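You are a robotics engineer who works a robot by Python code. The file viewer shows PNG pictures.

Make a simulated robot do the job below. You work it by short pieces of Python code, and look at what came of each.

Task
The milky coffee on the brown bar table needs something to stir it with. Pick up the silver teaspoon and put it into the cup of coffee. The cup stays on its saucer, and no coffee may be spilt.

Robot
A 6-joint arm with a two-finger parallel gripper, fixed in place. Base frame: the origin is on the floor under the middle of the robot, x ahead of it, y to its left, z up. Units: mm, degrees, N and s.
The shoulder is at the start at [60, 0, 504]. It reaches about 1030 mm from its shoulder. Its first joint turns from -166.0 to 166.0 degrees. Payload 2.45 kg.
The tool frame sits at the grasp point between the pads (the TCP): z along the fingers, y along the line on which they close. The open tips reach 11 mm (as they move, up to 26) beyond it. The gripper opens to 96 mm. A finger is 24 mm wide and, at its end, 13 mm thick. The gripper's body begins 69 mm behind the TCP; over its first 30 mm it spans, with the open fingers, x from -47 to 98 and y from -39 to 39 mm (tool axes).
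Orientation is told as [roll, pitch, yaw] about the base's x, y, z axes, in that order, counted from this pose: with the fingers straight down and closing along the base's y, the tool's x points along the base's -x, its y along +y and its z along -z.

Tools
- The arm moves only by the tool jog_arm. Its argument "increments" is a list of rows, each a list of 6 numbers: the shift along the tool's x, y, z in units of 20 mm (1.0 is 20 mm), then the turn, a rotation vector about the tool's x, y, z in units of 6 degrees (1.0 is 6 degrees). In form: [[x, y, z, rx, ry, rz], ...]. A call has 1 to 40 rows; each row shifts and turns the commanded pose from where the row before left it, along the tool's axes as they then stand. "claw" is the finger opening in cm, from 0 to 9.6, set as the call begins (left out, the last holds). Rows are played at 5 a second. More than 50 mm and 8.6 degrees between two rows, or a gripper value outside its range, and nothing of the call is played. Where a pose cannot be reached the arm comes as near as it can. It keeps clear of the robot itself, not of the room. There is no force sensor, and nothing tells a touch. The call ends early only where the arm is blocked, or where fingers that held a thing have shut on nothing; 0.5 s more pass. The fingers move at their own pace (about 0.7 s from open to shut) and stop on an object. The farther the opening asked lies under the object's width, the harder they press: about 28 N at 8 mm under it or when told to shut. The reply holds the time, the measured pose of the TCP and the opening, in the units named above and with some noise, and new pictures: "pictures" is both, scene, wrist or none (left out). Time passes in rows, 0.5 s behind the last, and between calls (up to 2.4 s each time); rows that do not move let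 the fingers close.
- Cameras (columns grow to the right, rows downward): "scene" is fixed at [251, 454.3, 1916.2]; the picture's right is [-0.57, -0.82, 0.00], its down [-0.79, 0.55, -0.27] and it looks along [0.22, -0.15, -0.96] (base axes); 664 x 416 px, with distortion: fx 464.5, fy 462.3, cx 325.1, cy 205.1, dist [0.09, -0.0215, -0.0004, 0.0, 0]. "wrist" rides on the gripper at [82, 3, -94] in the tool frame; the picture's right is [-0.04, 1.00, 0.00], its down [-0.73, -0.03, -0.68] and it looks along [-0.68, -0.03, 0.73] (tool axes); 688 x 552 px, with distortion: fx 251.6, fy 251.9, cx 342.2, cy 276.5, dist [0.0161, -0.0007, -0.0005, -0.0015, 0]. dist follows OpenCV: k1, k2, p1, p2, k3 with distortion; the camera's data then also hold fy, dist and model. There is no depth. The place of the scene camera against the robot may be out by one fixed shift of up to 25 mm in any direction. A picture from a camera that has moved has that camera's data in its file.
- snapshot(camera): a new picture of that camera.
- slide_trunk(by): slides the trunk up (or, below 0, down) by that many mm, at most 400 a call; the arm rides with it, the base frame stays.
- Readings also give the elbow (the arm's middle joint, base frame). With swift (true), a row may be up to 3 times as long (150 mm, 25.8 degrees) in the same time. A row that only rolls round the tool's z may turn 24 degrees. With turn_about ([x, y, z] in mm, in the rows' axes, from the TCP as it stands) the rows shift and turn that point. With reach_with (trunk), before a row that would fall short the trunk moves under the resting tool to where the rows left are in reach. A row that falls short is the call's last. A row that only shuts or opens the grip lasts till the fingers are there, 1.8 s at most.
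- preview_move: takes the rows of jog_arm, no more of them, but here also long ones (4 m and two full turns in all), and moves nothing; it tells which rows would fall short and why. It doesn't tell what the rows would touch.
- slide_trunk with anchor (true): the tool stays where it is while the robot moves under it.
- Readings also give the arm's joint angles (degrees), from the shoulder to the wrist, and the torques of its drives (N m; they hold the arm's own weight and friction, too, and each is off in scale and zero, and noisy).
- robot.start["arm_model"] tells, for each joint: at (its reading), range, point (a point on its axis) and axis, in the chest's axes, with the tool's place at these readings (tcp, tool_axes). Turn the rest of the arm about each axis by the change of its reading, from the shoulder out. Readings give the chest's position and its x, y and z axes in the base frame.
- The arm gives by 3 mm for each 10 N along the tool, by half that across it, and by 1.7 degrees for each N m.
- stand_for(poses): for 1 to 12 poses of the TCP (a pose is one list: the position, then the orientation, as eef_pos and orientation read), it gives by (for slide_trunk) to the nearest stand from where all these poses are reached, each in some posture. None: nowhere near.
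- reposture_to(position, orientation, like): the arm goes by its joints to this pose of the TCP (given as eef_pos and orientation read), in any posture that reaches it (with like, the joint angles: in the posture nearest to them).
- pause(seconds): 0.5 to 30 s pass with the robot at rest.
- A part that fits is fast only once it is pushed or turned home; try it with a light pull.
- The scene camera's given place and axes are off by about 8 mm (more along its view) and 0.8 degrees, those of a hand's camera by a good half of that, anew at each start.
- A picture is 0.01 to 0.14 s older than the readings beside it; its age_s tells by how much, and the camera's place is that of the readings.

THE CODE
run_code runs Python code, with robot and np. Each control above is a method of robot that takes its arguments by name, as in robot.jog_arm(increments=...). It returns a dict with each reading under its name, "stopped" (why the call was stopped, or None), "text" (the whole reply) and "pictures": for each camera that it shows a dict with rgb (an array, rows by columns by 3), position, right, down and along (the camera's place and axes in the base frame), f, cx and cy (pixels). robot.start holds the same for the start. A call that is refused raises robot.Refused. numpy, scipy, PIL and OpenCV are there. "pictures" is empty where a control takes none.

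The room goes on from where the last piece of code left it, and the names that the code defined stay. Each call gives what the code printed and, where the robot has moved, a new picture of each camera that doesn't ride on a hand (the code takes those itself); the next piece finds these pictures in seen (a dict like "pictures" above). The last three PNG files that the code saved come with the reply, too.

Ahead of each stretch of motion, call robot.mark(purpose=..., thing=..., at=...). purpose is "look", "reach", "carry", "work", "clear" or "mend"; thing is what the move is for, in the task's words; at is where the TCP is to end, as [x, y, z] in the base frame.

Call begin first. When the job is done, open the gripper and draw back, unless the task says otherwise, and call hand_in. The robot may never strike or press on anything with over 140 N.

Request:
begin()

```text
The code runs in /workdir/runs/start0.
time: 0.0
eef_pos: [483.2, 73.7, 847.9]
orientation: [0.0, -0.1, 0.0]
gripper_width: 96.1
joint angles: [-9.8, 4.9, 0.0, 67.5, 0.0, 107.6, 9.8]
joint torques: [0.89, -14.99, -0.92, -10.5, 0.17, -0.2, 0.06]
elbow: [132.1, 13.6, 914.2]
trunk travel left (down, up): [-39.0, 111.0]
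chest position: [-0.6, -1.1, 503.1]
chest axes: [[1.0, 0.0, -0.0001], [0.0, 1.0, -0.0001], [0.0001, 0.0001, 1.0]]
at 0 s; pictures: scene
```

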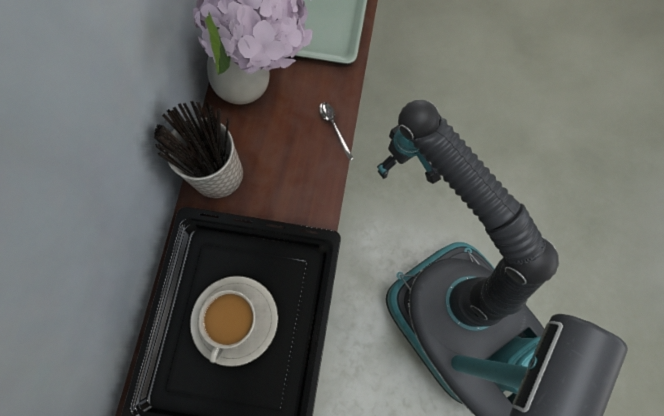

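```python
from PIL import Image
import cv2, json
s=robot.start
for k,v in s.items():
    if k!='pictures': print(k, v)
sc=robot.snapshot(camera='scene'); wr=robot.snapshot(camera='wrist')
print(wr['text'])
P=sc['pictures']['scene']; W=wr['pictures']['wrist']
for p in (P,W): print({k:v for k,v in p.items() if k!='rgb'})
Image.fromarray(P['rgb']).resize((1992,1248),Image.LANCZOS).save('scene.png')
Image.fromarray(W['rgb']).resize((1376,1104),Image.LANCZOS).save('wrist.png')
```

```text
stopped None
text time: 0.0
eef_pos: [483.2, 73.7, 847.9]
orientation: [0.0, -0.1, 0.0]
gripper_width: 96.1
joint angles: [-9.8, 4.9, 0.0, 67.5, 0.0, 107.6, 9.8]
joint torques: [0.89, -14.99, -0.92, -10.5, 0.17, -0.2, 0.06]
elbow: [132.1, 13.6, 914.2]
trunk travel left (down, up): [-39.0, 111.0]
chest position: [-0.6, -1.1, 503.1]
chest axes: [[1.0, 0.0, -0.0001], [0.0, 1.0, -0.0001], [0.0001, 0.0001, 1.0]]
time 0.0
eef_pos [483.2, 73.7, 847.9]
orientation [0.0, -0.1, 0.0]
gripper_width 96.1
joint angles [-9.8, 4.9, 0.0, 67.5, 0.0, 107.6, 9.8]
joint torques [0.89, -14.99, -0.92, -10.5, 0.17, -0.2, 0.06]
elbow [132.1, 13.6, 914.2]
trunk travel left (down, up) [-39.0, 111.0]
chest position [-0.6, -1.1, 503.1]
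chest axes [[1.0, 0.0, -0.0001], [0.0, 1.0, -0.0001], [0.0001, 0.0001, 1.0]]
arm_model {'at': [-9.82, 4.9, 0.0, 67.53, 0.0, 107.56, 9.82], 'range': [[-164.0, 164.0], [-84.0, 118.0], [0.0, 0.0], [2.0, 147.0], [-164.0, 164.0], [-115.0, 115.0], [-172.0, 172.0]], 'point': [[60.0, 0.0, -174.9], [60.0, -0.1, 0.1], [70.5, 1.7, 124.4], [134.3, 12.8, 411.1], [237.8, 30.7, 486.4], [483.1, 73.1, 565.2], [483.1, 73.1, 495.2]], 'axis': [[0.0001, 0.0001, -1.0], [-0.1706, 0.9853, 0.0001], [0.0, 0.0, 0.0], [-0.1706, 0.9853, 0.0001], [0.9394, 0.1626, 0.3018], [-0.1705, 0.9853, 0.0001], [0.0001, 0.0001, -1.0]], 'slides': [False, False, False, False, False, False, False], 'tcp': [483.1, 73.1, 343.6], 'tool_axes': [[-1.0, 0.0, -0.0001], [0.0, 1.0, 0.0001], [0.0001, 0.0001, -1.0]]}
taken
{'position': array([ 251. ,  454.3, 1916.2]), 'right': array([-0.5718, -0.8204,  0.    ]), 'down': array([-0.79  ,  0.5506, -0.2697]), 'along': array([ 0.2213, -0.1542, -0.9629]), 'f': 464.5, 'cx': 325.1, 'cy': 205.1, 'fy': 462.3, 'dist': array([ 0.09  , -0.0215, -0.0004,  0.    ,  0.    ]), 'model': 'radial', 'age_s': 0.081}
{'position': array([400.7,  75.7, 941.8]), 'right': array([ 4.190e-02,  9.991e-01, -9.000e-04]), 'down': array([ 0.7335, -0.0301,  0.6791]), 'along': array([ 0.6785, -0.0292, -0.734 ]), 'f': 251.6, 'cx': 342.2, 'cy': 276.5, 'fy': 251.9, 'dist': array([ 0.0161, -0.0007, -0.0005, -0.0015,  0.    ]), 'model': 'radial', 'age_s': 0.043}
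at 0 s; pictures: scene.png, wrist.png
```

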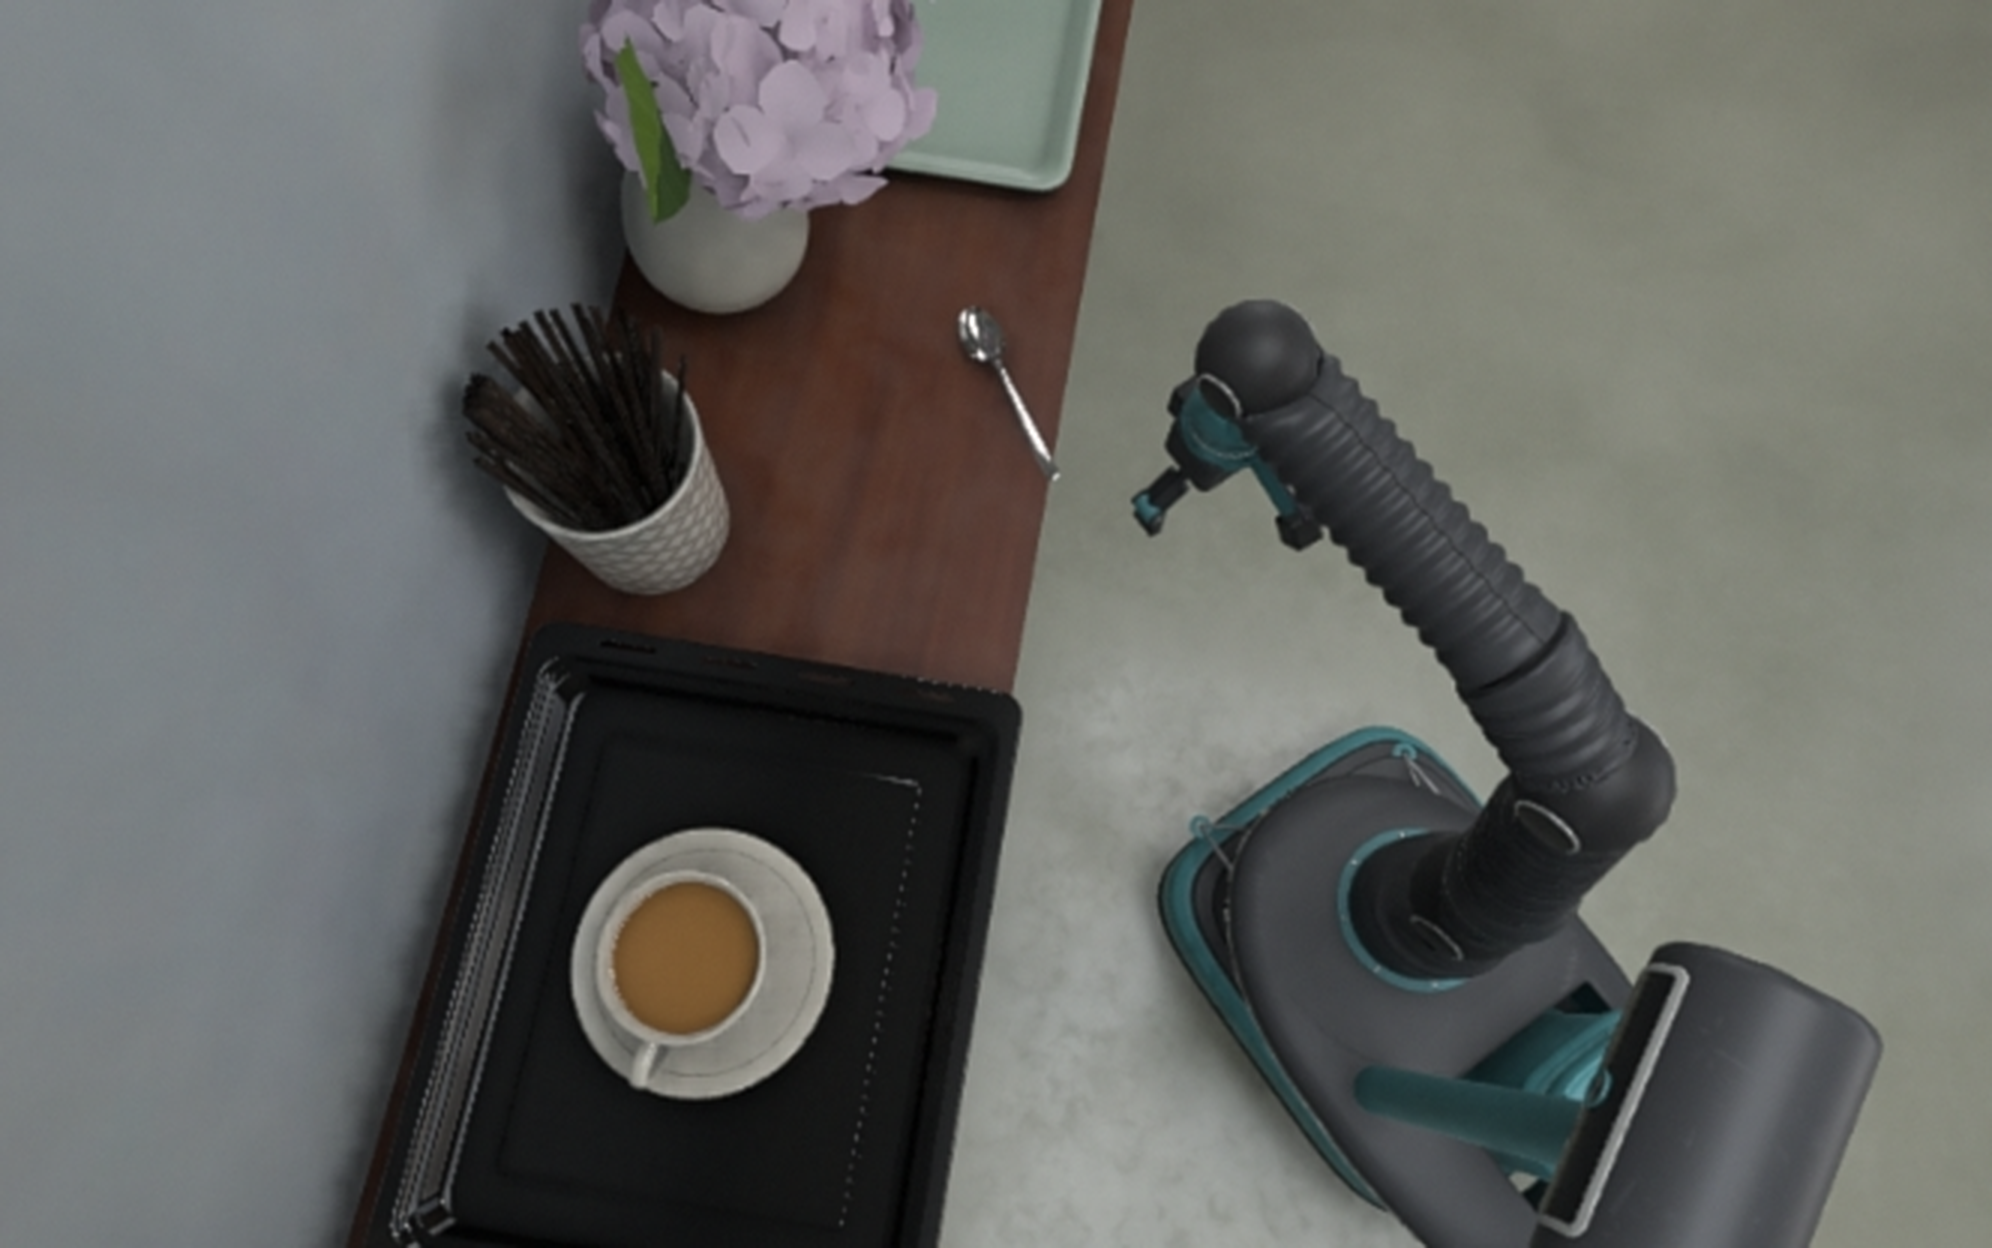

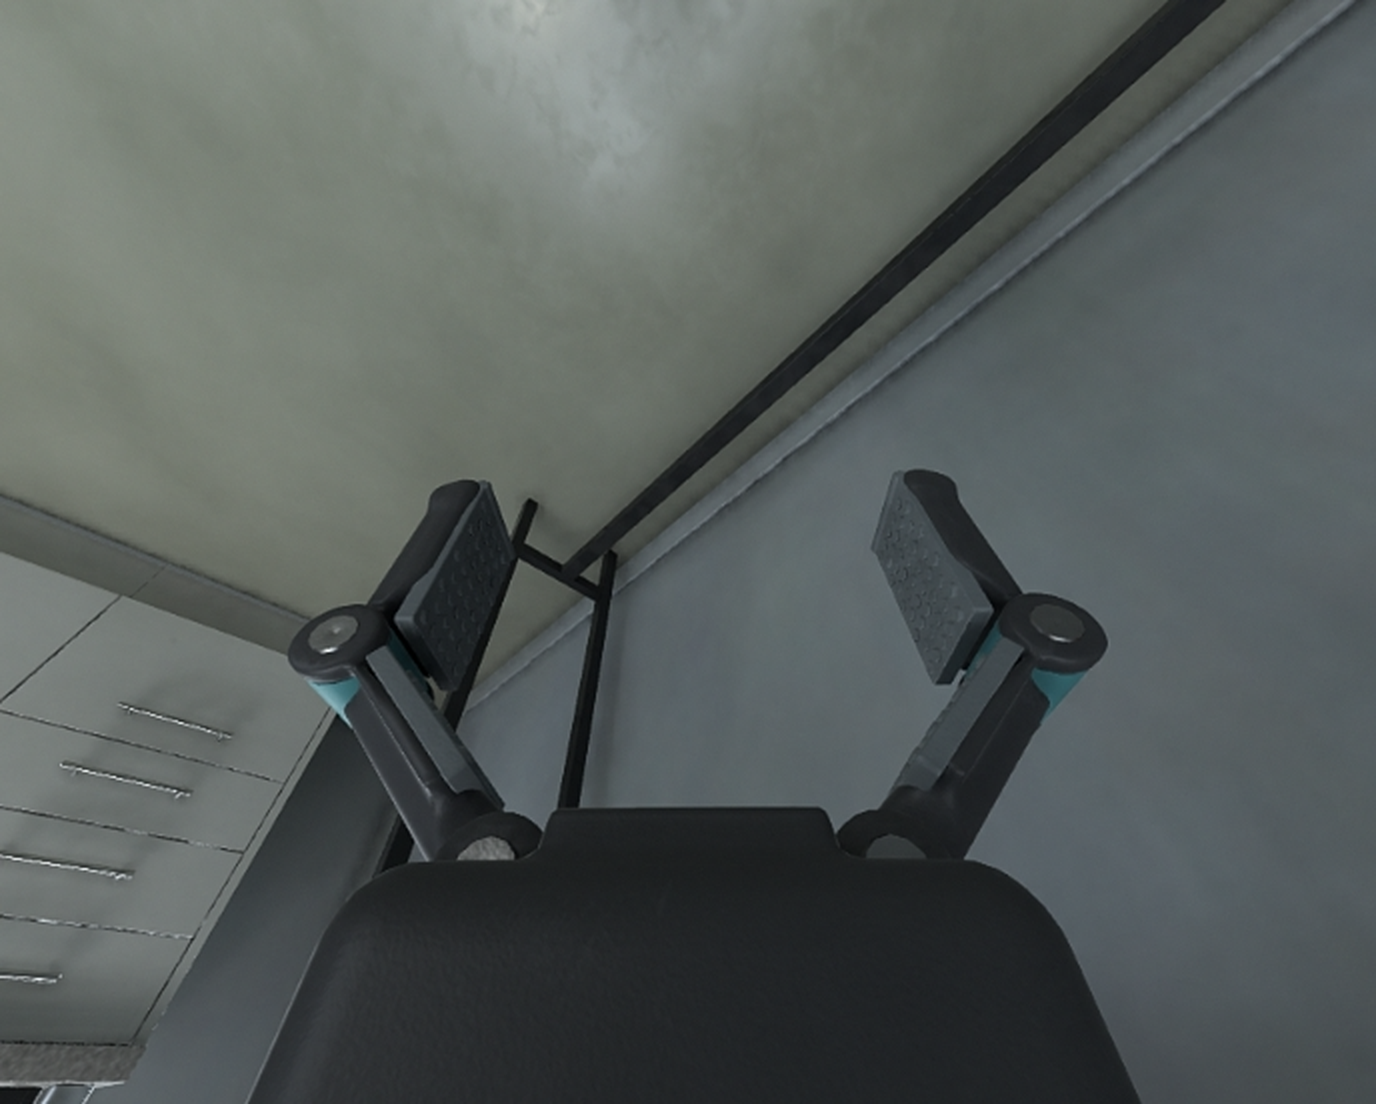

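```python
def Kof(p): return np.array([[p['f'],0,p['cx']],[0,p.get('fy',p['f']),p['cy']],[0,0,1.]])
def Rof(p):
    R=np.array([p['right'],p['down'],p['along']],float).T
    u,_,vt=np.linalg.svd(R); return u@vt
def ray(p,u,v):
    x=cv2.undistortPoints(np.array([[[u,v]]],float),Kof(p),np.array(p['dist'],float))[0,0]
    d=Rof(p)@np.array([x[0],x[1],1]); return np.array(p['position'],float),d/np.linalg.norm(d)
def atz(p,u,v,z):
    o,d=ray(p,u,v); return o+d*(z-o[2])/d[2]
def proj(p,X):
    X=np.atleast_2d(np.array(X,float)); Xc=(X-p['position'])@Rof(p)
    return cv2.projectPoints(Xc,np.zeros(3),np.zeros(3),Kof(p),np.array(p['dist'],float))[0][:,0]
def tri(obs):
    A=np.zeros((3,3));b=np.zeros(3);rs=[]
    for p,u,v in obs:
        o,d=ray(p,u,v);M=np.eye(3)-np.outer(d,d);A+=M;b+=M@o;rs.append((M,o))
    X=np.linalg.solve(A,b);return X,[round(float(np.linalg.norm(M@(X-o))),1) for M,o in rs]
def crop(p,x0,y0,x1,y1,s,name,gamma=1):
    im=p['rgb'][y0:y1,x0:x1]
    im=(255*(im/255.)**gamma).astype(np.uint8)
    Image.fromarray(im).resize(((x1-x0)*s,(y1-y0)*s),Image.BICUBIC).save(name)
np.set_printoptions(precision=1,suppress=True)
print('front leg',atz(W,531/2,501/2,0),'back leg',atz(W,611/2,552/2,0))
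print('wall base',atz(W,1290/2,2/2,0),atz(W,620/2,568/2,0),atz(W,900/2,330/2,0))
for z in (950,1000,1050,1100):
    print(z,'front edge',atz(P,1133/3,2/3,z),atz(P,1015/3,680/3,z),'back',atz(P,612/3,300/3,z),atz(P,350/3,1240/3,z))
    print('  spoon',atz(P,968/3,308/3,z),atz(P,1055/3,478/3,z),'cup',atz(P,682/3,957/3,z+70),atz(P,598/3,957/3,z+70))
crop(P,300,85,380,175,12,'a.png',0.8)
crop(P,180,265,290,375,10,'b.png')
crop(W,170,230,350,450,5,'c.png',0.6)
```

```text
front leg [1092.5 -310.7    0. ] back leg [1260.1 -148.1    0. ]
wall base [369.6 834.    0. ] [1317.7 -132.6    0. ] [741.1 449.9   0. ]
950 front edge [823.3 -99.4 950. ] [417.5 303.9 950. ] back [836.3 383.2 950. ] [362.6 850.9 950. ]
  spoon [677.2 164.1 950. ] [526.3 190.6 950. ] cup [ 379.6  586.2 1020. ] [ 409.4  628.2 1020. ]
1000 front edge [ 793.7  -70.8 1000. ] [ 408.9  311.6 1000. ] back [ 806.   386.9 1000. ] [ 356.9  830.3 1000. ]
  spoon [ 655.1  179.1 1000. ] [ 512.   204.3 1000. ] cup [ 372.4  578.9 1070. ] [ 400.6  618.5 1070. ]
1050 front edge [ 764.   -42.1 1050. ] [ 400.3  319.4 1050. ] back [ 775.7  390.6 1050. ] [ 351.1  809.8 1050. ]
  spoon [ 633.1  194.1 1050. ] [ 497.8  217.9 1050. ] cup [ 365.2  571.5 1120. ] [ 391.8  608.8 1120. ]
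1100 front edge [ 734.4  -13.4 1100. ] [ 391.7  327.2 1100. ] back [ 745.4  394.2 1100. ] [ 345.3  789.3 1100. ]
  spoon [ 611.   209.1 1100. ] [ 483.5  231.6 1100. ] cup [ 358.1  564.1 1170. ] [ 382.9  599.1 1170. ]
at 0 s; pictures: a.png, b.png, c.png
```

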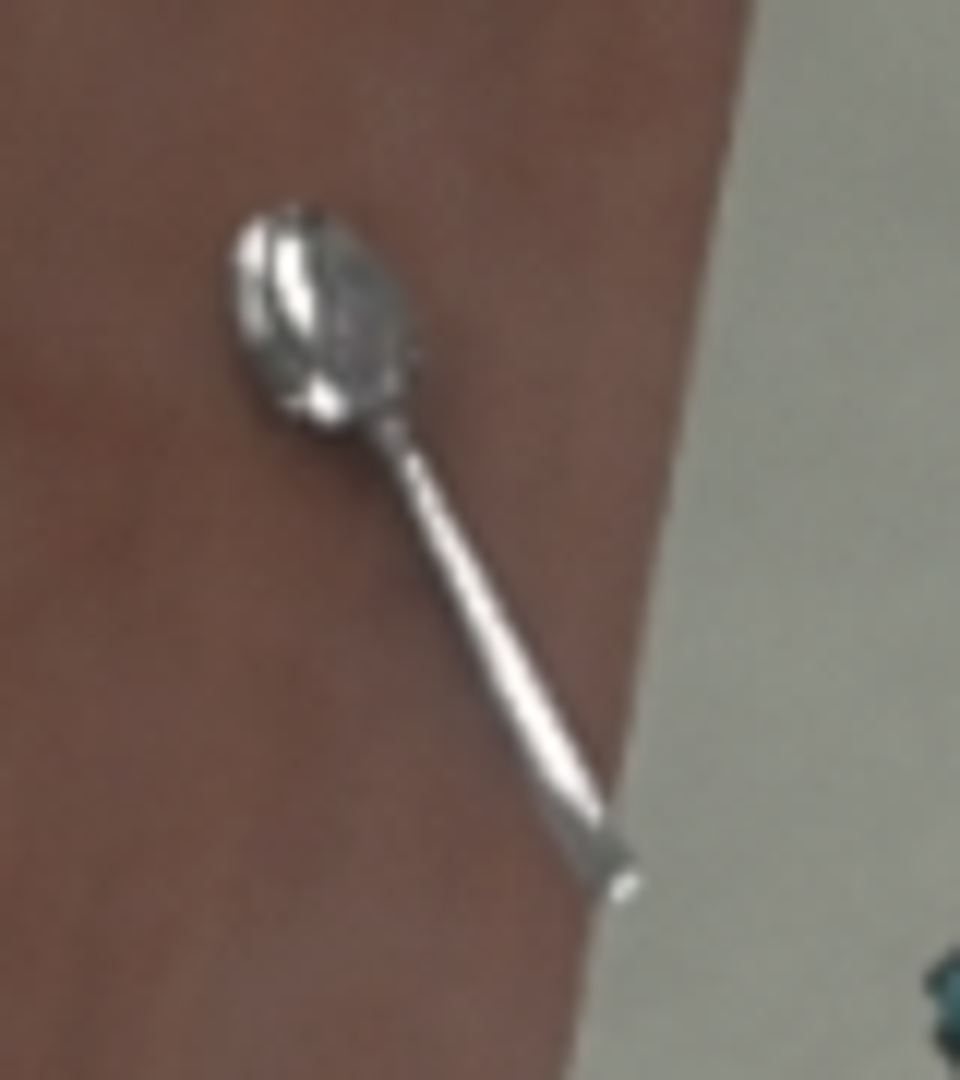

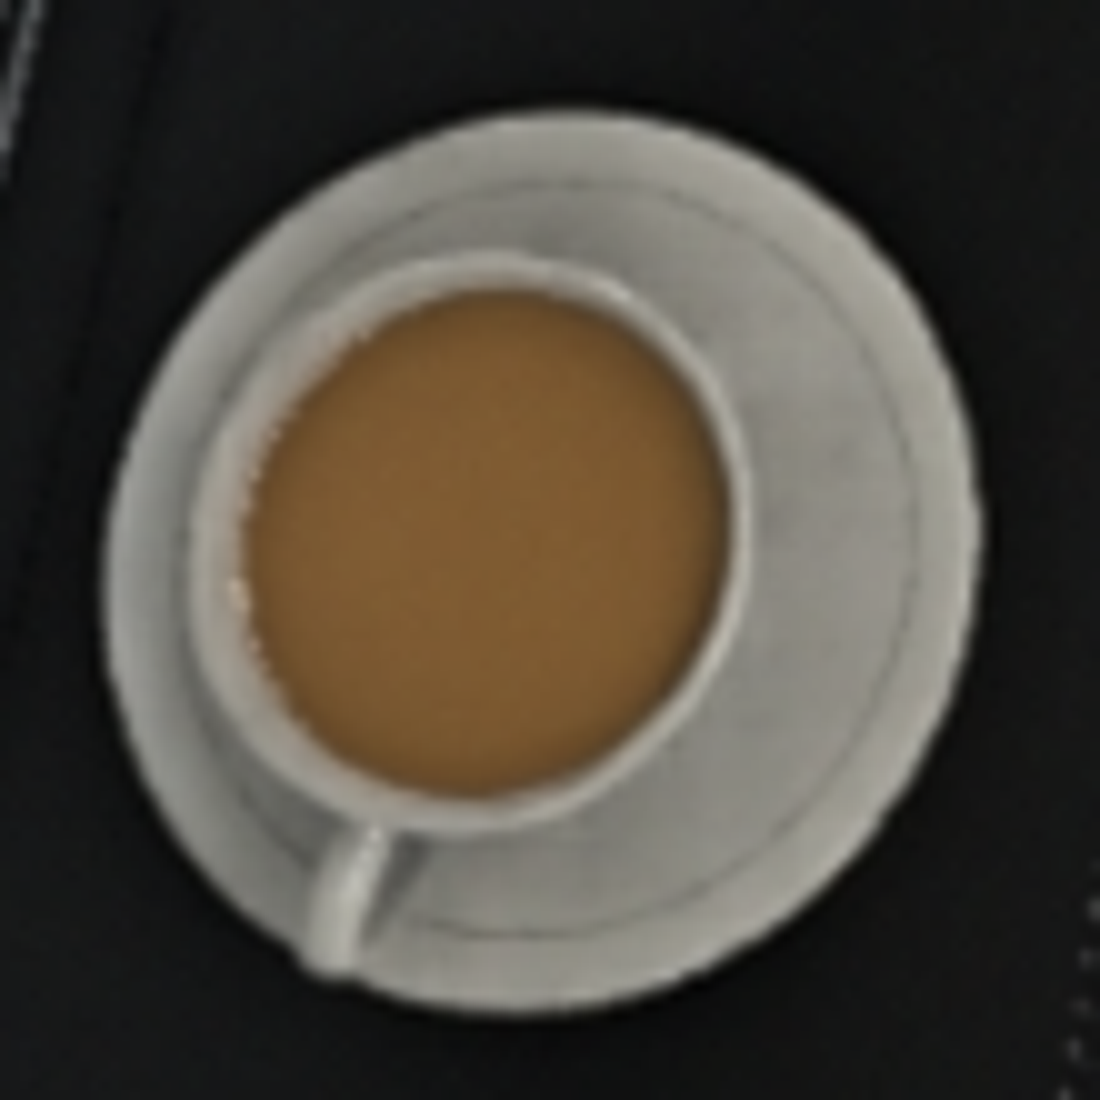

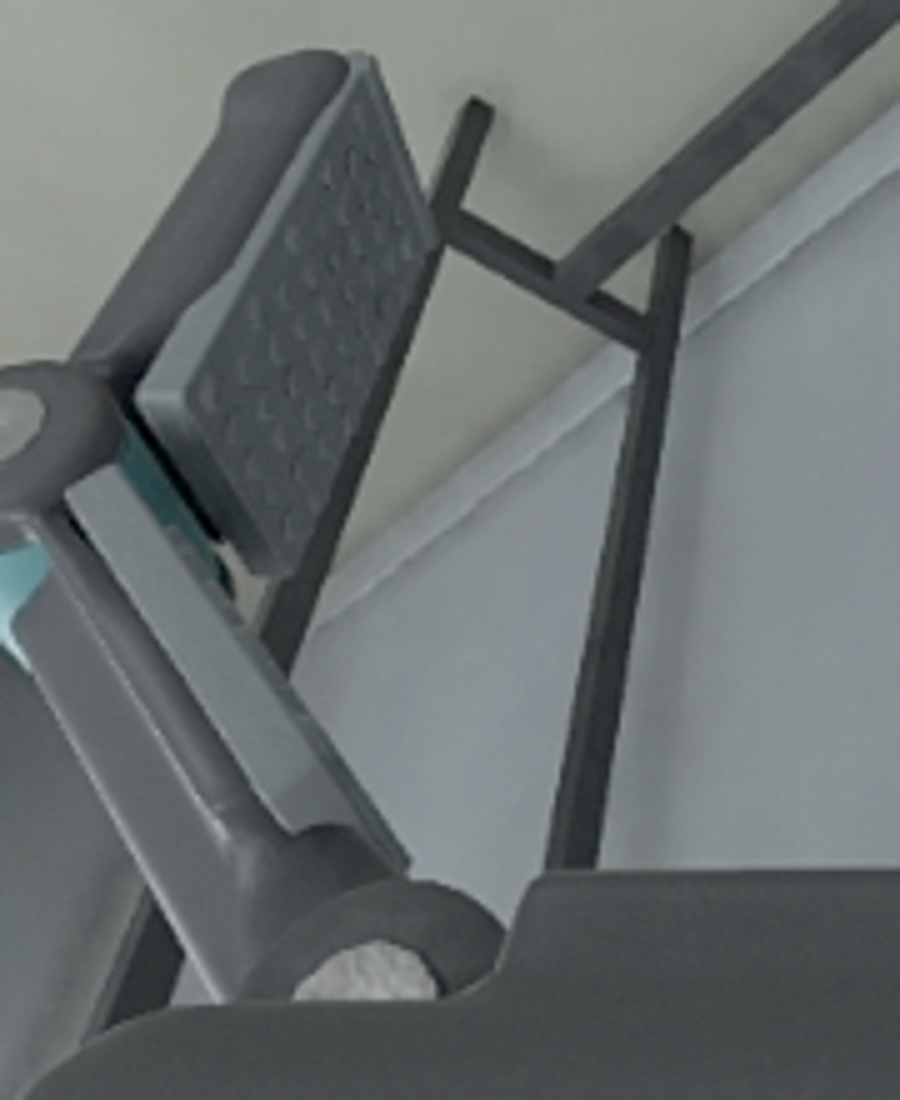

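```python
from scipy.spatial.transform import Rotation as Ro, Slerp
from scipy.optimize import least_squares
am=s['arm_model']; R0=np.diag([-1.,1,-1])
def ori2R(o): return Ro.from_euler('xyz',o,degrees=True).as_matrix()@R0
def R2ori(R): return Ro.from_matrix(R@R0.T).as_euler('xyz',degrees=True)
def fk(q,chest,full=False):
    R=np.eye(3);t=np.zeros(3);pts=[]
    for i in range(7):
        a=np.array(am['axis'][i]);p=np.array(am['point'][i]);pts.append(R@p+t+chest)
        if np.linalg.norm(a)<.5: continue
        Ri=Ro.from_rotvec(a/np.linalg.norm(a)*np.radians(q[i]-am['at'][i])).as_matrix()
        t=t+R@(p-Ri@p);R=R@Ri
    out=(R@np.array(am['tcp'])+t+chest,R@np.array(am['tool_axes']).T)
    return out+(pts,) if full else out
idx=[0,1,3,4,5,6];rg=np.array(am['range'])[idx]
def ik(p,R,q0,chest):
    def f(x):
        q=np.zeros(7);q[idx]=x;pp,RR=fk(q,chest)
        return np.r_[pp-p,200*Ro.from_matrix(RR@R.T).as_rotvec()]
    r=least_squares(f,np.clip(np.array(q0,float)[idx],rg[:,0]+.01,rg[:,1]-.01),bounds=(rg[:,0],rg[:,1]))
    q=np.zeros(7);q[idx]=r.x;return q,round(float(np.linalg.norm(r.fun)),1)
def hand(yaw,down,roll=0):
    return ori2R([0,-(90-down),yaw])@Ro.from_euler('z',roll,degrees=True).as_matrix()
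print(hand(0,50).round(2).tolist())
ch=np.array([-.6,-1.1,503.1+100]);q0=s['joint angles']
for zt in (1000,1050):
  for a in (45,50,55,60,65,70):
    g=atz(P,345,150,zt)
    R=hand(-10,a);p=g-R@np.array([12,0,26.]);print(zt,a,p,*ik(p,R,q0,ch))
for yaw in (20,35,45,60,75,90):
  for dn in (0,10):
   for q6 in (-160,160):
    R=hand(yaw,dn,180);p=np.array([370,577,1115.])-75*np.array([np.cos(np.radians(yaw)),np.sin(np.radians(yaw)),0])
    print(yaw,dn,*ik(p,R,[-60,0,0,60,0,30,q6],ch))
```

```text
[[-0.77, 0.0, 0.64], [0.0, 1.0, 0.0], [-0.64, 0.0, -0.77]]
1000 45 [ 527.5  205.2 1026.9] [-36.7   0.3   0.   70.4 -31.9  77.   44.8] 0.0
1000 50 [ 529.9  204.8 1027.6] [-34.9   3.    0.   65.  -27.3  82.2  41.4] 0.0
1000 55 [ 532.3  204.4 1028.2] [-33.2   6.    0.   59.2 -23.1  87.9  38.5] 0.0
1000 60 [ 534.7  203.9 1028.5] [-31.5   9.5   0.   52.9 -19.4  94.   36.1] 0.0
1000 65 [ 537.1  203.5 1028.6] [-29.8  13.3   0.   45.9 -16.  100.6  34.1] 0.0
1000 70 [ 539.6  203.1 1028.5] [-28.2  17.9   0.   37.6 -12.9 108.   32.4] 0.0
1050 45 [ 511.9  218.9 1076.9] [-39.7   4.    0.   57.5 -32.7  86.3  42.2] 0.0
1050 50 [ 514.2  218.5 1077.6] [-37.8   7.4   0.   50.7 -28.5  92.2  39. ] 0.0
1050 55 [ 516.6  218.1 1078.2] [-36.   11.5   0.   42.7 -24.7  98.9  36.2] 0.0
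1050 60 [ 519.1  217.6 1078.5] [-34.2  16.8   0.   32.5 -21.4 107.   33.6] 0.0
1050 65 [ 521.5  217.2 1078.6] [-32.5  22.5   0.   21.5 -18.5 115.   31.4] 3.7
1050 70 [ 524.   216.8 1078.5] [-30.9  21.8   0.   23.5 -14.9 115.   31.9] 15.9
20 0 [ -86.2    9.3    0.    70.4  -85.5   66.6 -101.2] 0.0
20 0 [-86.2   9.3   0.   70.4  94.5 -66.6  78.8] 0.0
20 10 [ -85.8   11.7    0.    61.2  -72.4   70.4 -112.3] 0.0
20 10 [-61.2  -4.5   0.   84.8   6.6  14.  172. ] 159.4
35 0 [ -80.6   -0.1    0.    81.7  -81.8   46.2 -101.7] 0.0
35 0 [-61.8  -6.9   0.   91.3   6.6   2.1 172. ] 100.5
35 10 [ -80.3    2.     0.    73.3  -63.8   51.2 -118.1] 0.0
35 10 [-61.   -5.5   0.   84.2   6.5  17.7 172. ] 105.1
45 0 [ -74.7   -4.5    0.    86.3  -76.1   30.7 -106.1] 0.0
45 0 [-61.7  -7.4   0.   90.9   6.9   4.3 172. ] 64.0
45 10 [ -74.4   -2.4    0.    78.2  -52.    37.9 -129.2] 0.0
45 10 [-60.8  -5.8   0.   83.5   6.8  20.  172. ] 68.5
60 0 [ -63.2   -7.5    0.    89.3  -21.5    8.8 -158.7] 0.0
60 0 [-61.3  -7.6   0.   89.6   7.9   7.7 172. ] 8.8
60 10 [ -63.3   -5.4    0.    81.3   -8.1   24.3 -172. ] 0.4
60 10 [-60.4  -5.6   0.   81.9   7.8  23.4 172. ] 13.3
75 0 [ -61.9   -7.5    0.    90.7   -7.1    5.1 -172. ] 51.1
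75 0 [-51.3  -5.6   0.   87.5  72.2  25.  109.5] 0.0
75 10 [ -62.8   -5.8    0.    83.2   -7.    20.8 -172. ] 55.6
75 10 [-51.5  -3.5   0.   79.4  45.3  33.6 135.6] 0.0
90 0 [ -61.7   -6.8    0.    91.4   -6.5    1.7 -172. ] 106.0
90 0 [-42.2   0.7   0.   80.7  82.4  48.4 101.4] 0.0
90 10 [ -62.5   -5.4    0.    84.3   -6.5   17.4 -172. ] 110.6
90 10 [-42.5   2.8   0.   72.4  65.   53.2 117.1] 0.0
at 0 s; pictures: none, as the robot has not moved
```

```python
def rows_from(p0,Ra,poses):
    rows=[];p=np.array(p0,float);R=Ra
    for pp,RR in poses:
        rows.append(np.r_[R.T@(pp-p)/20,np.degrees(Ro.from_matrix(R.T@RR).as_rotvec())/6].tolist());p=pp;R=RR
    return rows
def ease(n): 
    t=np.arange(1,n+1)/n; return t*t*(3-2*t)
def bez(pts,t):
    pts=[np.array(p,float) for p in pts]
    while len(pts)>1: pts=[a*(1-t)+b*t for a,b in zip(pts,pts[1:])]
    return pts[0]
def path(pts,Ra,Rb,n):
    sl=Slerp([0,1],Ro.from_matrix([Ra,Rb]));return [(bez(pts,t),sl(t).as_matrix()) for t in ease(n)]
def pose(r): return np.array(r['eef_pos'],float),ori2R(r['orientation'])
p0,Ra=pose(s);p0=p0+[0,0,100]
ps=path([p0,[430,110,1110],[440,215,1150]],Ra,hand(-10,50),14)
q=s['joint angles']
for p,R in ps:
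    q,e=ik(p,R,q,ch);w=fk(q,ch,True)[2][5];print(p,round((722-p[0]-p[1])/1.414),q,e,w)
print(np.abs(rows_from(p0,Ra,ps)).max(0))
```

```text
[481.7  74.8 952.6] 117 [-10.3   4.9   0.   66.6  -0.2 107.9  10.4] 0.0 [ 479.1   75.  1174.2]
[477.5  77.9 965.5] 118 [-11.1   4.3   0.   65.2  -0.7 108.3  11.4] 0.0 [ 468.6   78.7 1186.9]
[471.5  83.2 984.5] 118 [-12.4   3.7   0.   62.9  -1.6 108.9  12.9] 0.0 [ 453.    85.  1205.3]
[ 464.6   90.8 1007.4] 118 [-14.3   3.1   0.   59.8  -2.9 109.5  15. ] 0.0 [ 433.9   94.  1226.8]
[ 457.6  100.7 1032. ] 116 [-16.8   2.9   0.   56.1  -4.9 110.2  17.5] 0.0 [ 412.7  105.7 1249. ]
[ 451.1  112.9 1056.6] 112 [-20.1   3.    0.   51.9  -7.6 110.7  20.3] 0.0 [ 391.2  120.2 1269.8]
[ 445.8  127.2 1079.5] 105 [-24.    3.6   0.   47.6 -11.  111.1  23.2] 0.0 [ 370.4  137.  1287.6]
[ 441.9  143.  1099.6] 97 [-28.2   4.6   0.   43.3 -15.1 111.3  26. ] 0.0 [ 351.6  155.6 1301.5]
[ 439.5  159.6 1116.3] 87 [-32.6   5.9   0.   39.4 -19.6 111.3  28.6] 0.0 [ 335.4  175.1 1311.3]
[ 438.5  176.1 1129.3] 76 [-36.7   7.3   0.   36.1 -24.  111.1  30.7] 0.0 [ 322.2  194.4 1317.1]
[ 438.5  191.2 1138.9] 65 [-40.1   8.7   0.   33.5 -28.  110.7  32.5] 0.0 [ 312.2  212.  1319.7]
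[ 439.1  203.6 1145.2] 56 [-42.8   9.9   0.   31.6 -31.2 110.2  33.8] 0.0 [ 305.2  226.5 1320.3]
[ 439.7  212.  1148.8] 50 [-44.5  10.6   0.   30.5 -33.3 109.8  34.6] 0.0 [ 301.1  236.2 1320. ]
[ 440.  215. 1150.] 47 [-45.1  10.9   0.   30.2 -34.  109.6  34.9] 0.0 [ 299.7  239.8 1319.8]
[0.3 0.8 1.3 0.1 0.7 0.2]
at 0 s; pictures: none, as the robot has not moved
```

```python
robot.mark(purpose='reach',thing='silver teaspoon',at=[440,215,1140])
r=robot.slide_trunk(by=100);print(r['text'])
p0,Ra=pose(r)
ps=path([p0,[430,110,1105],[440,215,1140]],Ra,hand(-10,50),13)
rows=rows_from(p0,Ra,ps)
pv=robot.preview_move(increments=rows);print(pv['text'])
r1=robot.jog_arm(increments=rows,claw=3.6,pictures='both');print(r1['text'])
W1=r1['pictures']['wrist'];P1=r1['pictures']['scene']
Image.fromarray(W1['rgb']).resize((1376,1104),Image.LANCZOS).save('wrist.png')
```

```text
time: 1.8
eef_pos: [483.1, 73.7, 947.7]
orientation: [0.0, -0.1, 0.0]
gripper_width: 96.1
joint angles: [-9.9, 4.9, 0.0, 67.6, 0.0, 107.5, 9.8]
joint torques: [0.42, -14.56, -0.96, -11.23, 0.1, -0.05, 0.07]
elbow: [133.6, 9.8, 1016.9]
trunk travel left (down, up): [-139.0, 11.0]
chest position: [0.5, 0.0, 605.0]
chest axes: [[1.0, 0.0, -0.0001], [0.0, 1.0, -0.0001], [0.0001, 0.0001, 1.0]]
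every row is in reach
time: 5.0
eef_pos: [441.1, 214.8, 1139.8]
orientation: [-0.1, -40.0, -9.8]
gripper_width: 35.4
joint angles: [-44.9, 7.5, 0.0, 38.0, -33.1, 105.8, 37.2]
joint torques: [1.13, -14.44, -0.91, -8.14, -0.38, -0.96, 0.04]
elbow: [128.4, 66.7, 1015.4]
joints allow a turn about the tool's z of: [130.0, -210.0]
trunk travel left (down, up): [-139.0, 11.0]
chest position: [0.5, 0.0, 605.0]
chest axes: [[1.0, 0.0, -0.0001], [0.0, 1.0, -0.0002], [0.0001, 0.0002, 1.0]]
at 5 s; pictures: scene, wrist.png
```

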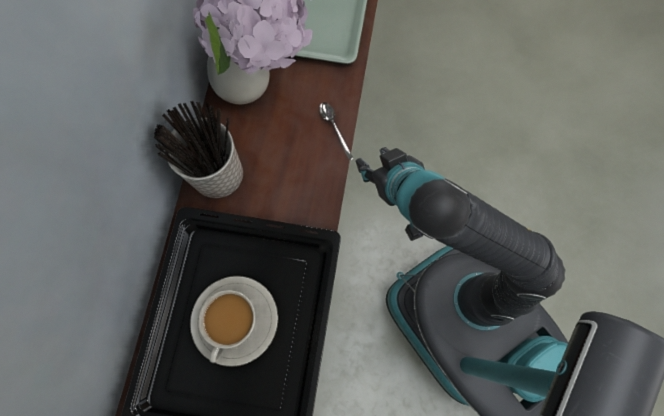

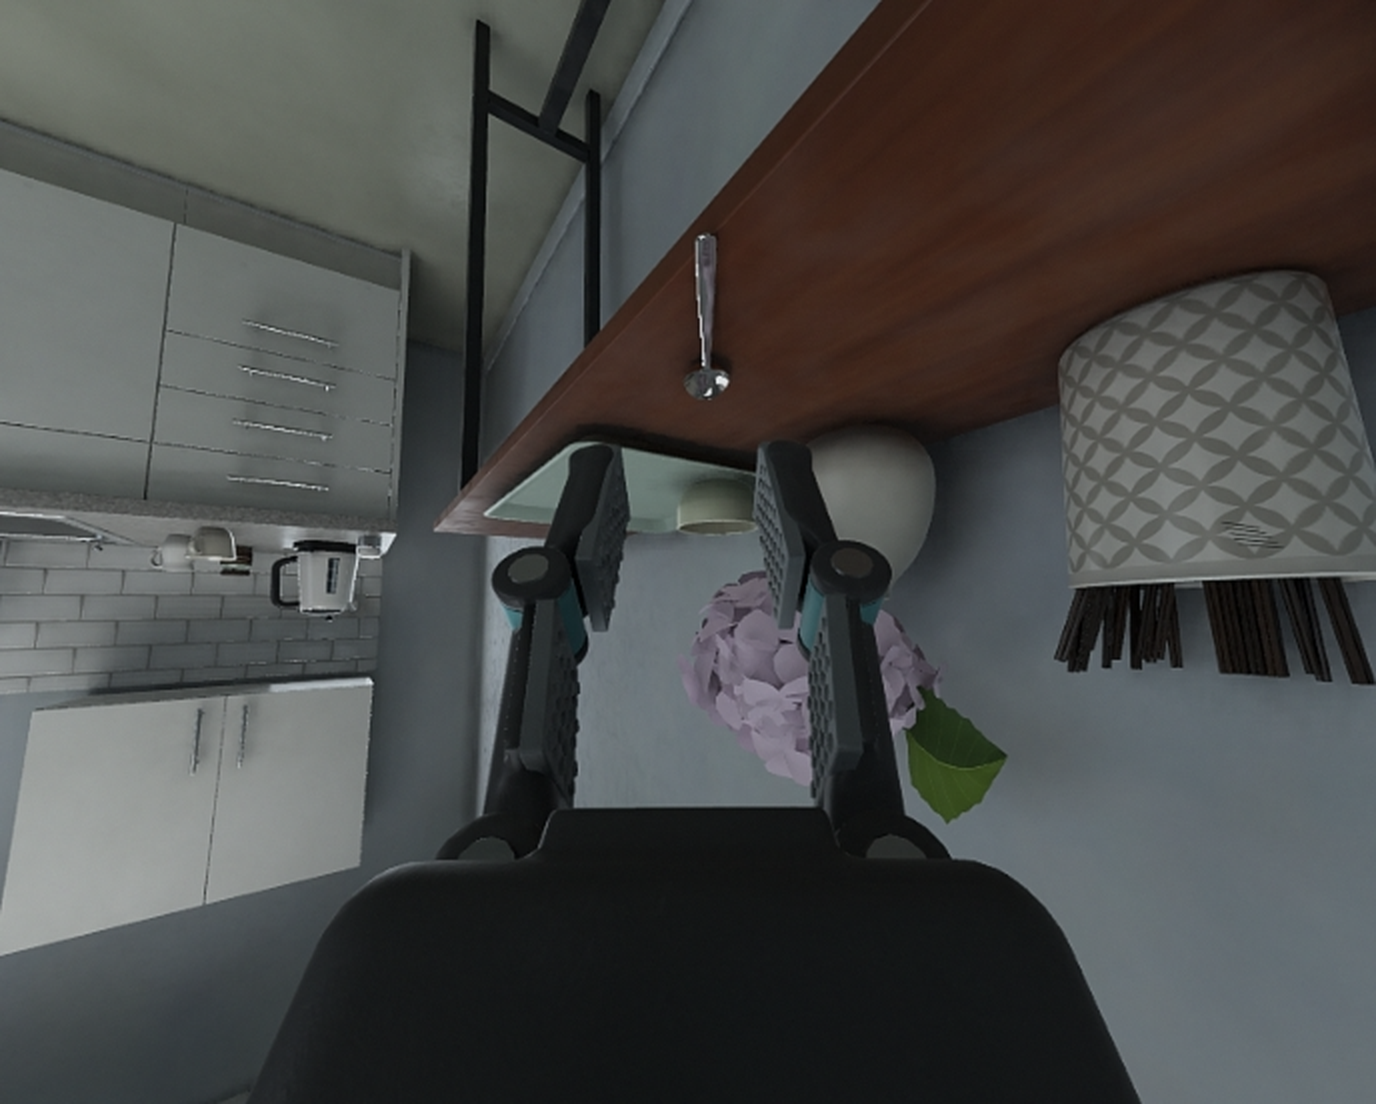

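```python
def avg(cam,n=6):
    L=[robot.snapshot(camera=cam)['pictures'][cam] for _ in range(n)]
    p=dict(L[0]);p['rgb']=np.mean([l['rgb'] for l in L],0).round().astype(np.uint8)
    for k in ('position','right','down','along'): p[k]=np.mean([l[k] for l in L],0)
    return p
W1=avg('wrist');P1=avg('scene')
print({k:np.array(v).round(4).tolist() for k,v in W1.items() if k in('position','right','down','along')})
print('handle end',tri([(W1,706/2-.5,235/2-.5),(P,300+628/12-.5,85+897/12-.5)]))
print('bowl tip',tri([(W1,707/2-.5,400/2-.5),(P,300+265/12-.5,85+208/12-.5)]))
print('neck',tri([(W1,707/2-.5,368/2-.5),(P,300+378/12-.5,85+415/12-.5)]))
p1,R1=pose(r1)
for x in (12,-12):
  for y in (-17.7,17.7):
    X=p1+R1@[x,y,24];print(x,y,proj(W1,X),proj(P1,X))
crop(W1,280,100,420,330,6,'a.png',0.7)
crop(P1,340,135,430,215,12,'b.png',0.6)
crop(W,190,225,510,355,5,'c.png',0.7)
```

```text
{'position': [320.5, 239.1, 1159.3], 'right': [0.2023, 0.979, 0.0244], 'down': [0.1166, -0.0488, 0.992], 'along': [0.9723, -0.1979, -0.1241]}
handle end (array([ 509.9,  209.1, 1004.9]), [3.8, 3.8])
bowl tip (array([ 653.1,  186.4, 1010.4]), [3.3, 3.3])
neck (array([ 608.3,  193.4, 1010.5]), [3.6, 3.6])
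12 -17.7 [[308.4 222.6]] [[380.2 162.7]]
12 17.7 [[374.9 220.3]] [[362.9 170.4]]
-12 -17.7 [[313.7 257.9]] [[376.6 151.1]]
-12 17.7 [[373. 256.]] [[359.  158.8]]
at 5 s; pictures: a.png, b.png, c.png
```

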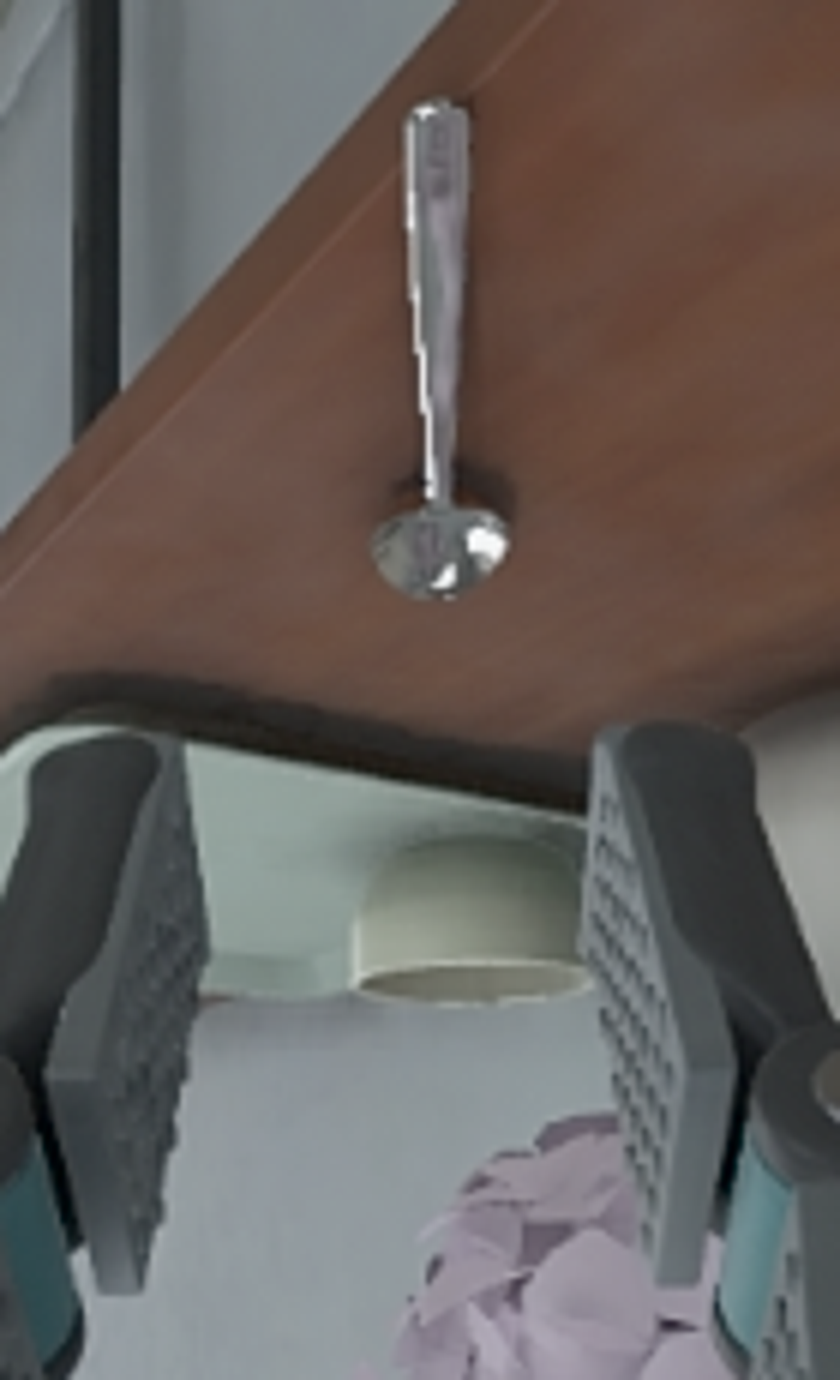

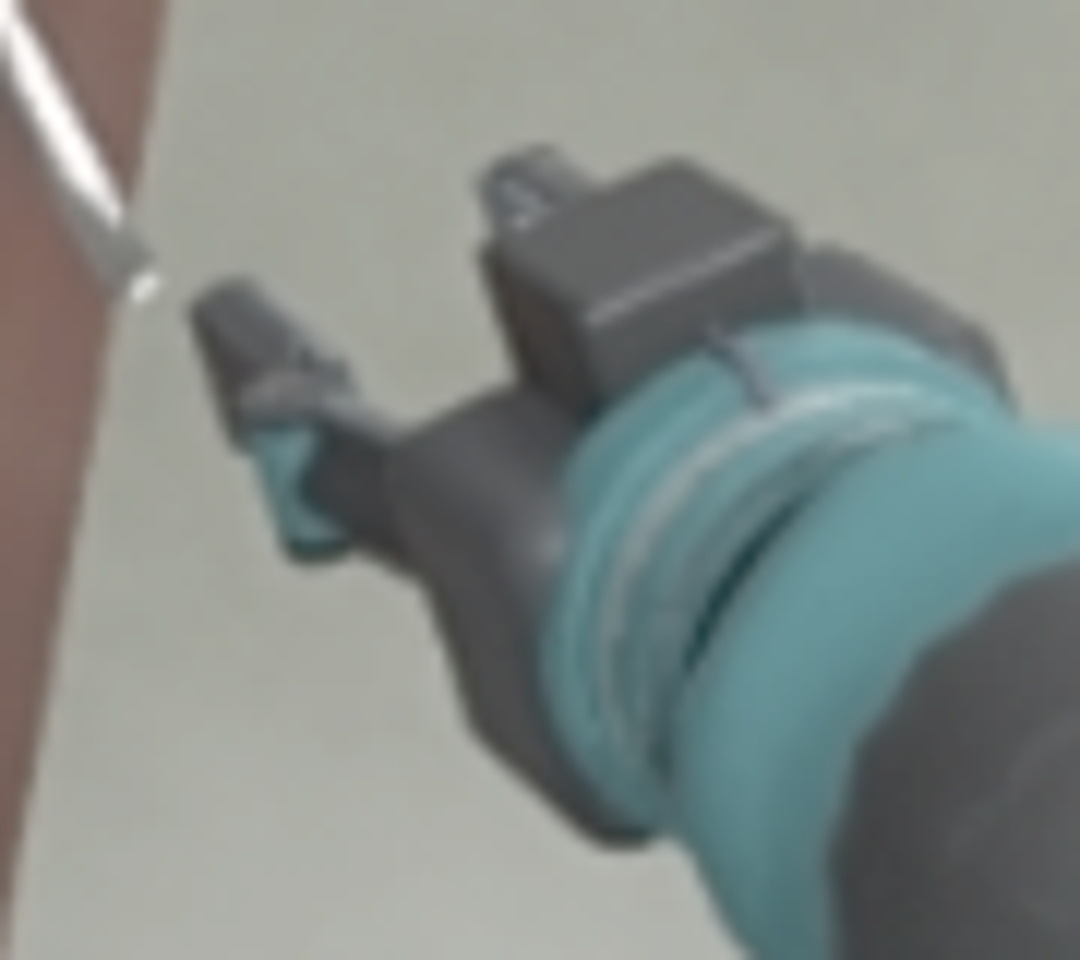

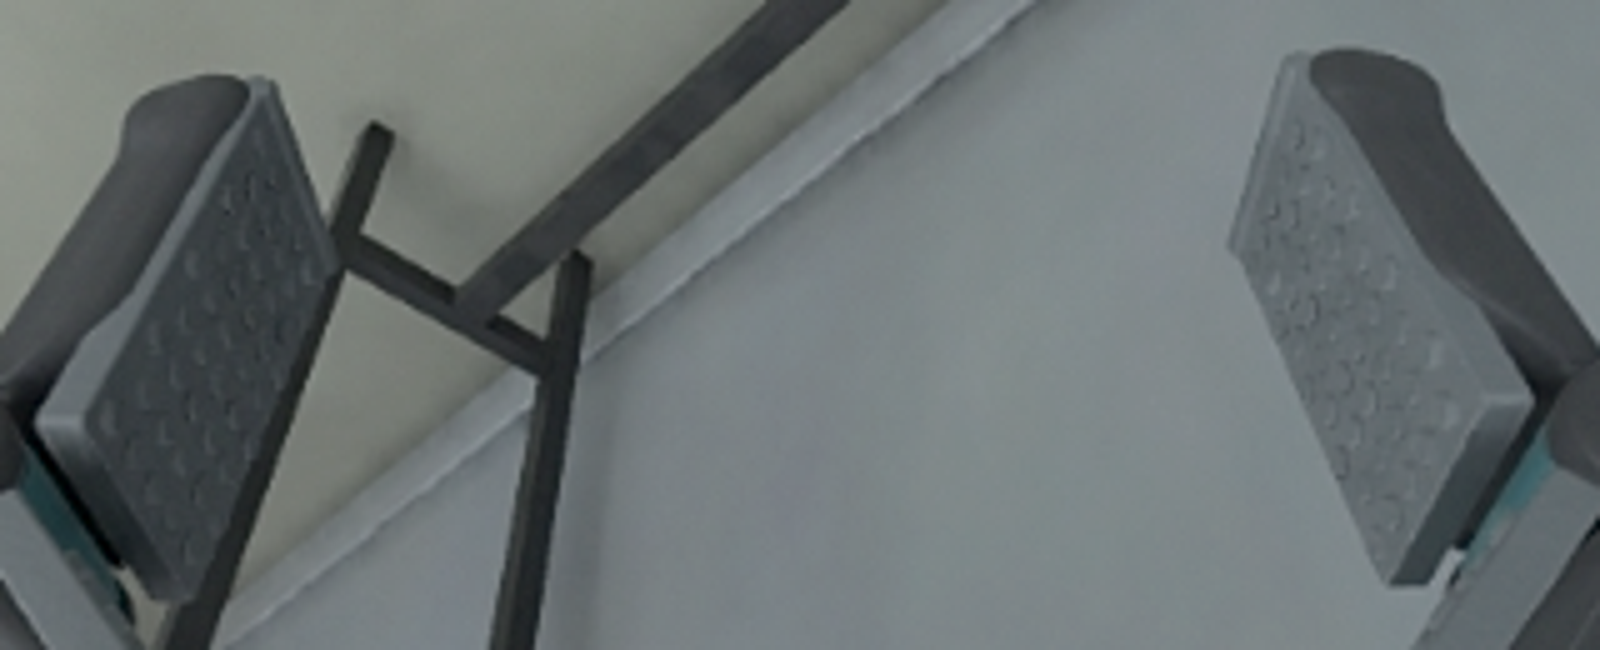

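```python
E=atz(W1,280+437/6-.5-2.3,100+103/6-.5,1005);N=atz(W1,280+439/6-.5-2.3,100+500/6-.5,1011);print(E,N)
d=(N-E);yaw=np.degrees(np.arctan2(d[1],d[0]));print(yaw)
h=np.array([np.cos(np.radians(yaw)),np.sin(np.radians(yaw)),0])
Rg=hand(yaw,50)
c=E+h*18;c[2]=1003+22
p2=c-Rg@[12,0,24];print(p2)
robot.mark(purpose='reach',thing='silver teaspoon',at=p2.round().tolist())
rows=rows_from(p1,R1,path([p1,p2],R1,Rg,9))
r2=robot.jog_arm(increments=rows,claw=2.8);print(r2['text'])
W2=avg('wrist');P2=avg('scene')
Image.fromarray(W2['rgb']).resize((1376,1104),Image.LANCZOS).save('wrist.png')
crop(W2,280,130,410,300,7,'a.png',0.7)
```

```text
[ 507.2  211.  1005. ] [ 603.   194.5 1011. ]
-9.795170694848471
[ 518.8  209.  1051.1]
time: 7.2
eef_pos: [518.1, 209.8, 1051.6]
orientation: [-0.1, -40.0, -9.8]
gripper_width: 27.6
joint angles: [-36.4, 3.7, 0.0, 60.4, -27.8, 86.3, 40.6]
joint torques: [0.61, -14.37, -0.8, -10.68, -0.53, -0.88, 0.05]
elbow: [116.6, 41.7, 1018.5]
joints allow a turn about the tool's z of: [130.0, -210.0]
trunk travel left (down, up): [-139.0, 11.0]
chest position: [0.5, 0.0, 605.0]
chest axes: [[1.0, 0.0, 0.0], [0.0, 1.0, -0.0002], [0.0, 0.0002, 1.0]]
at 7 s; pictures: scene, wrist.png, a.png
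```

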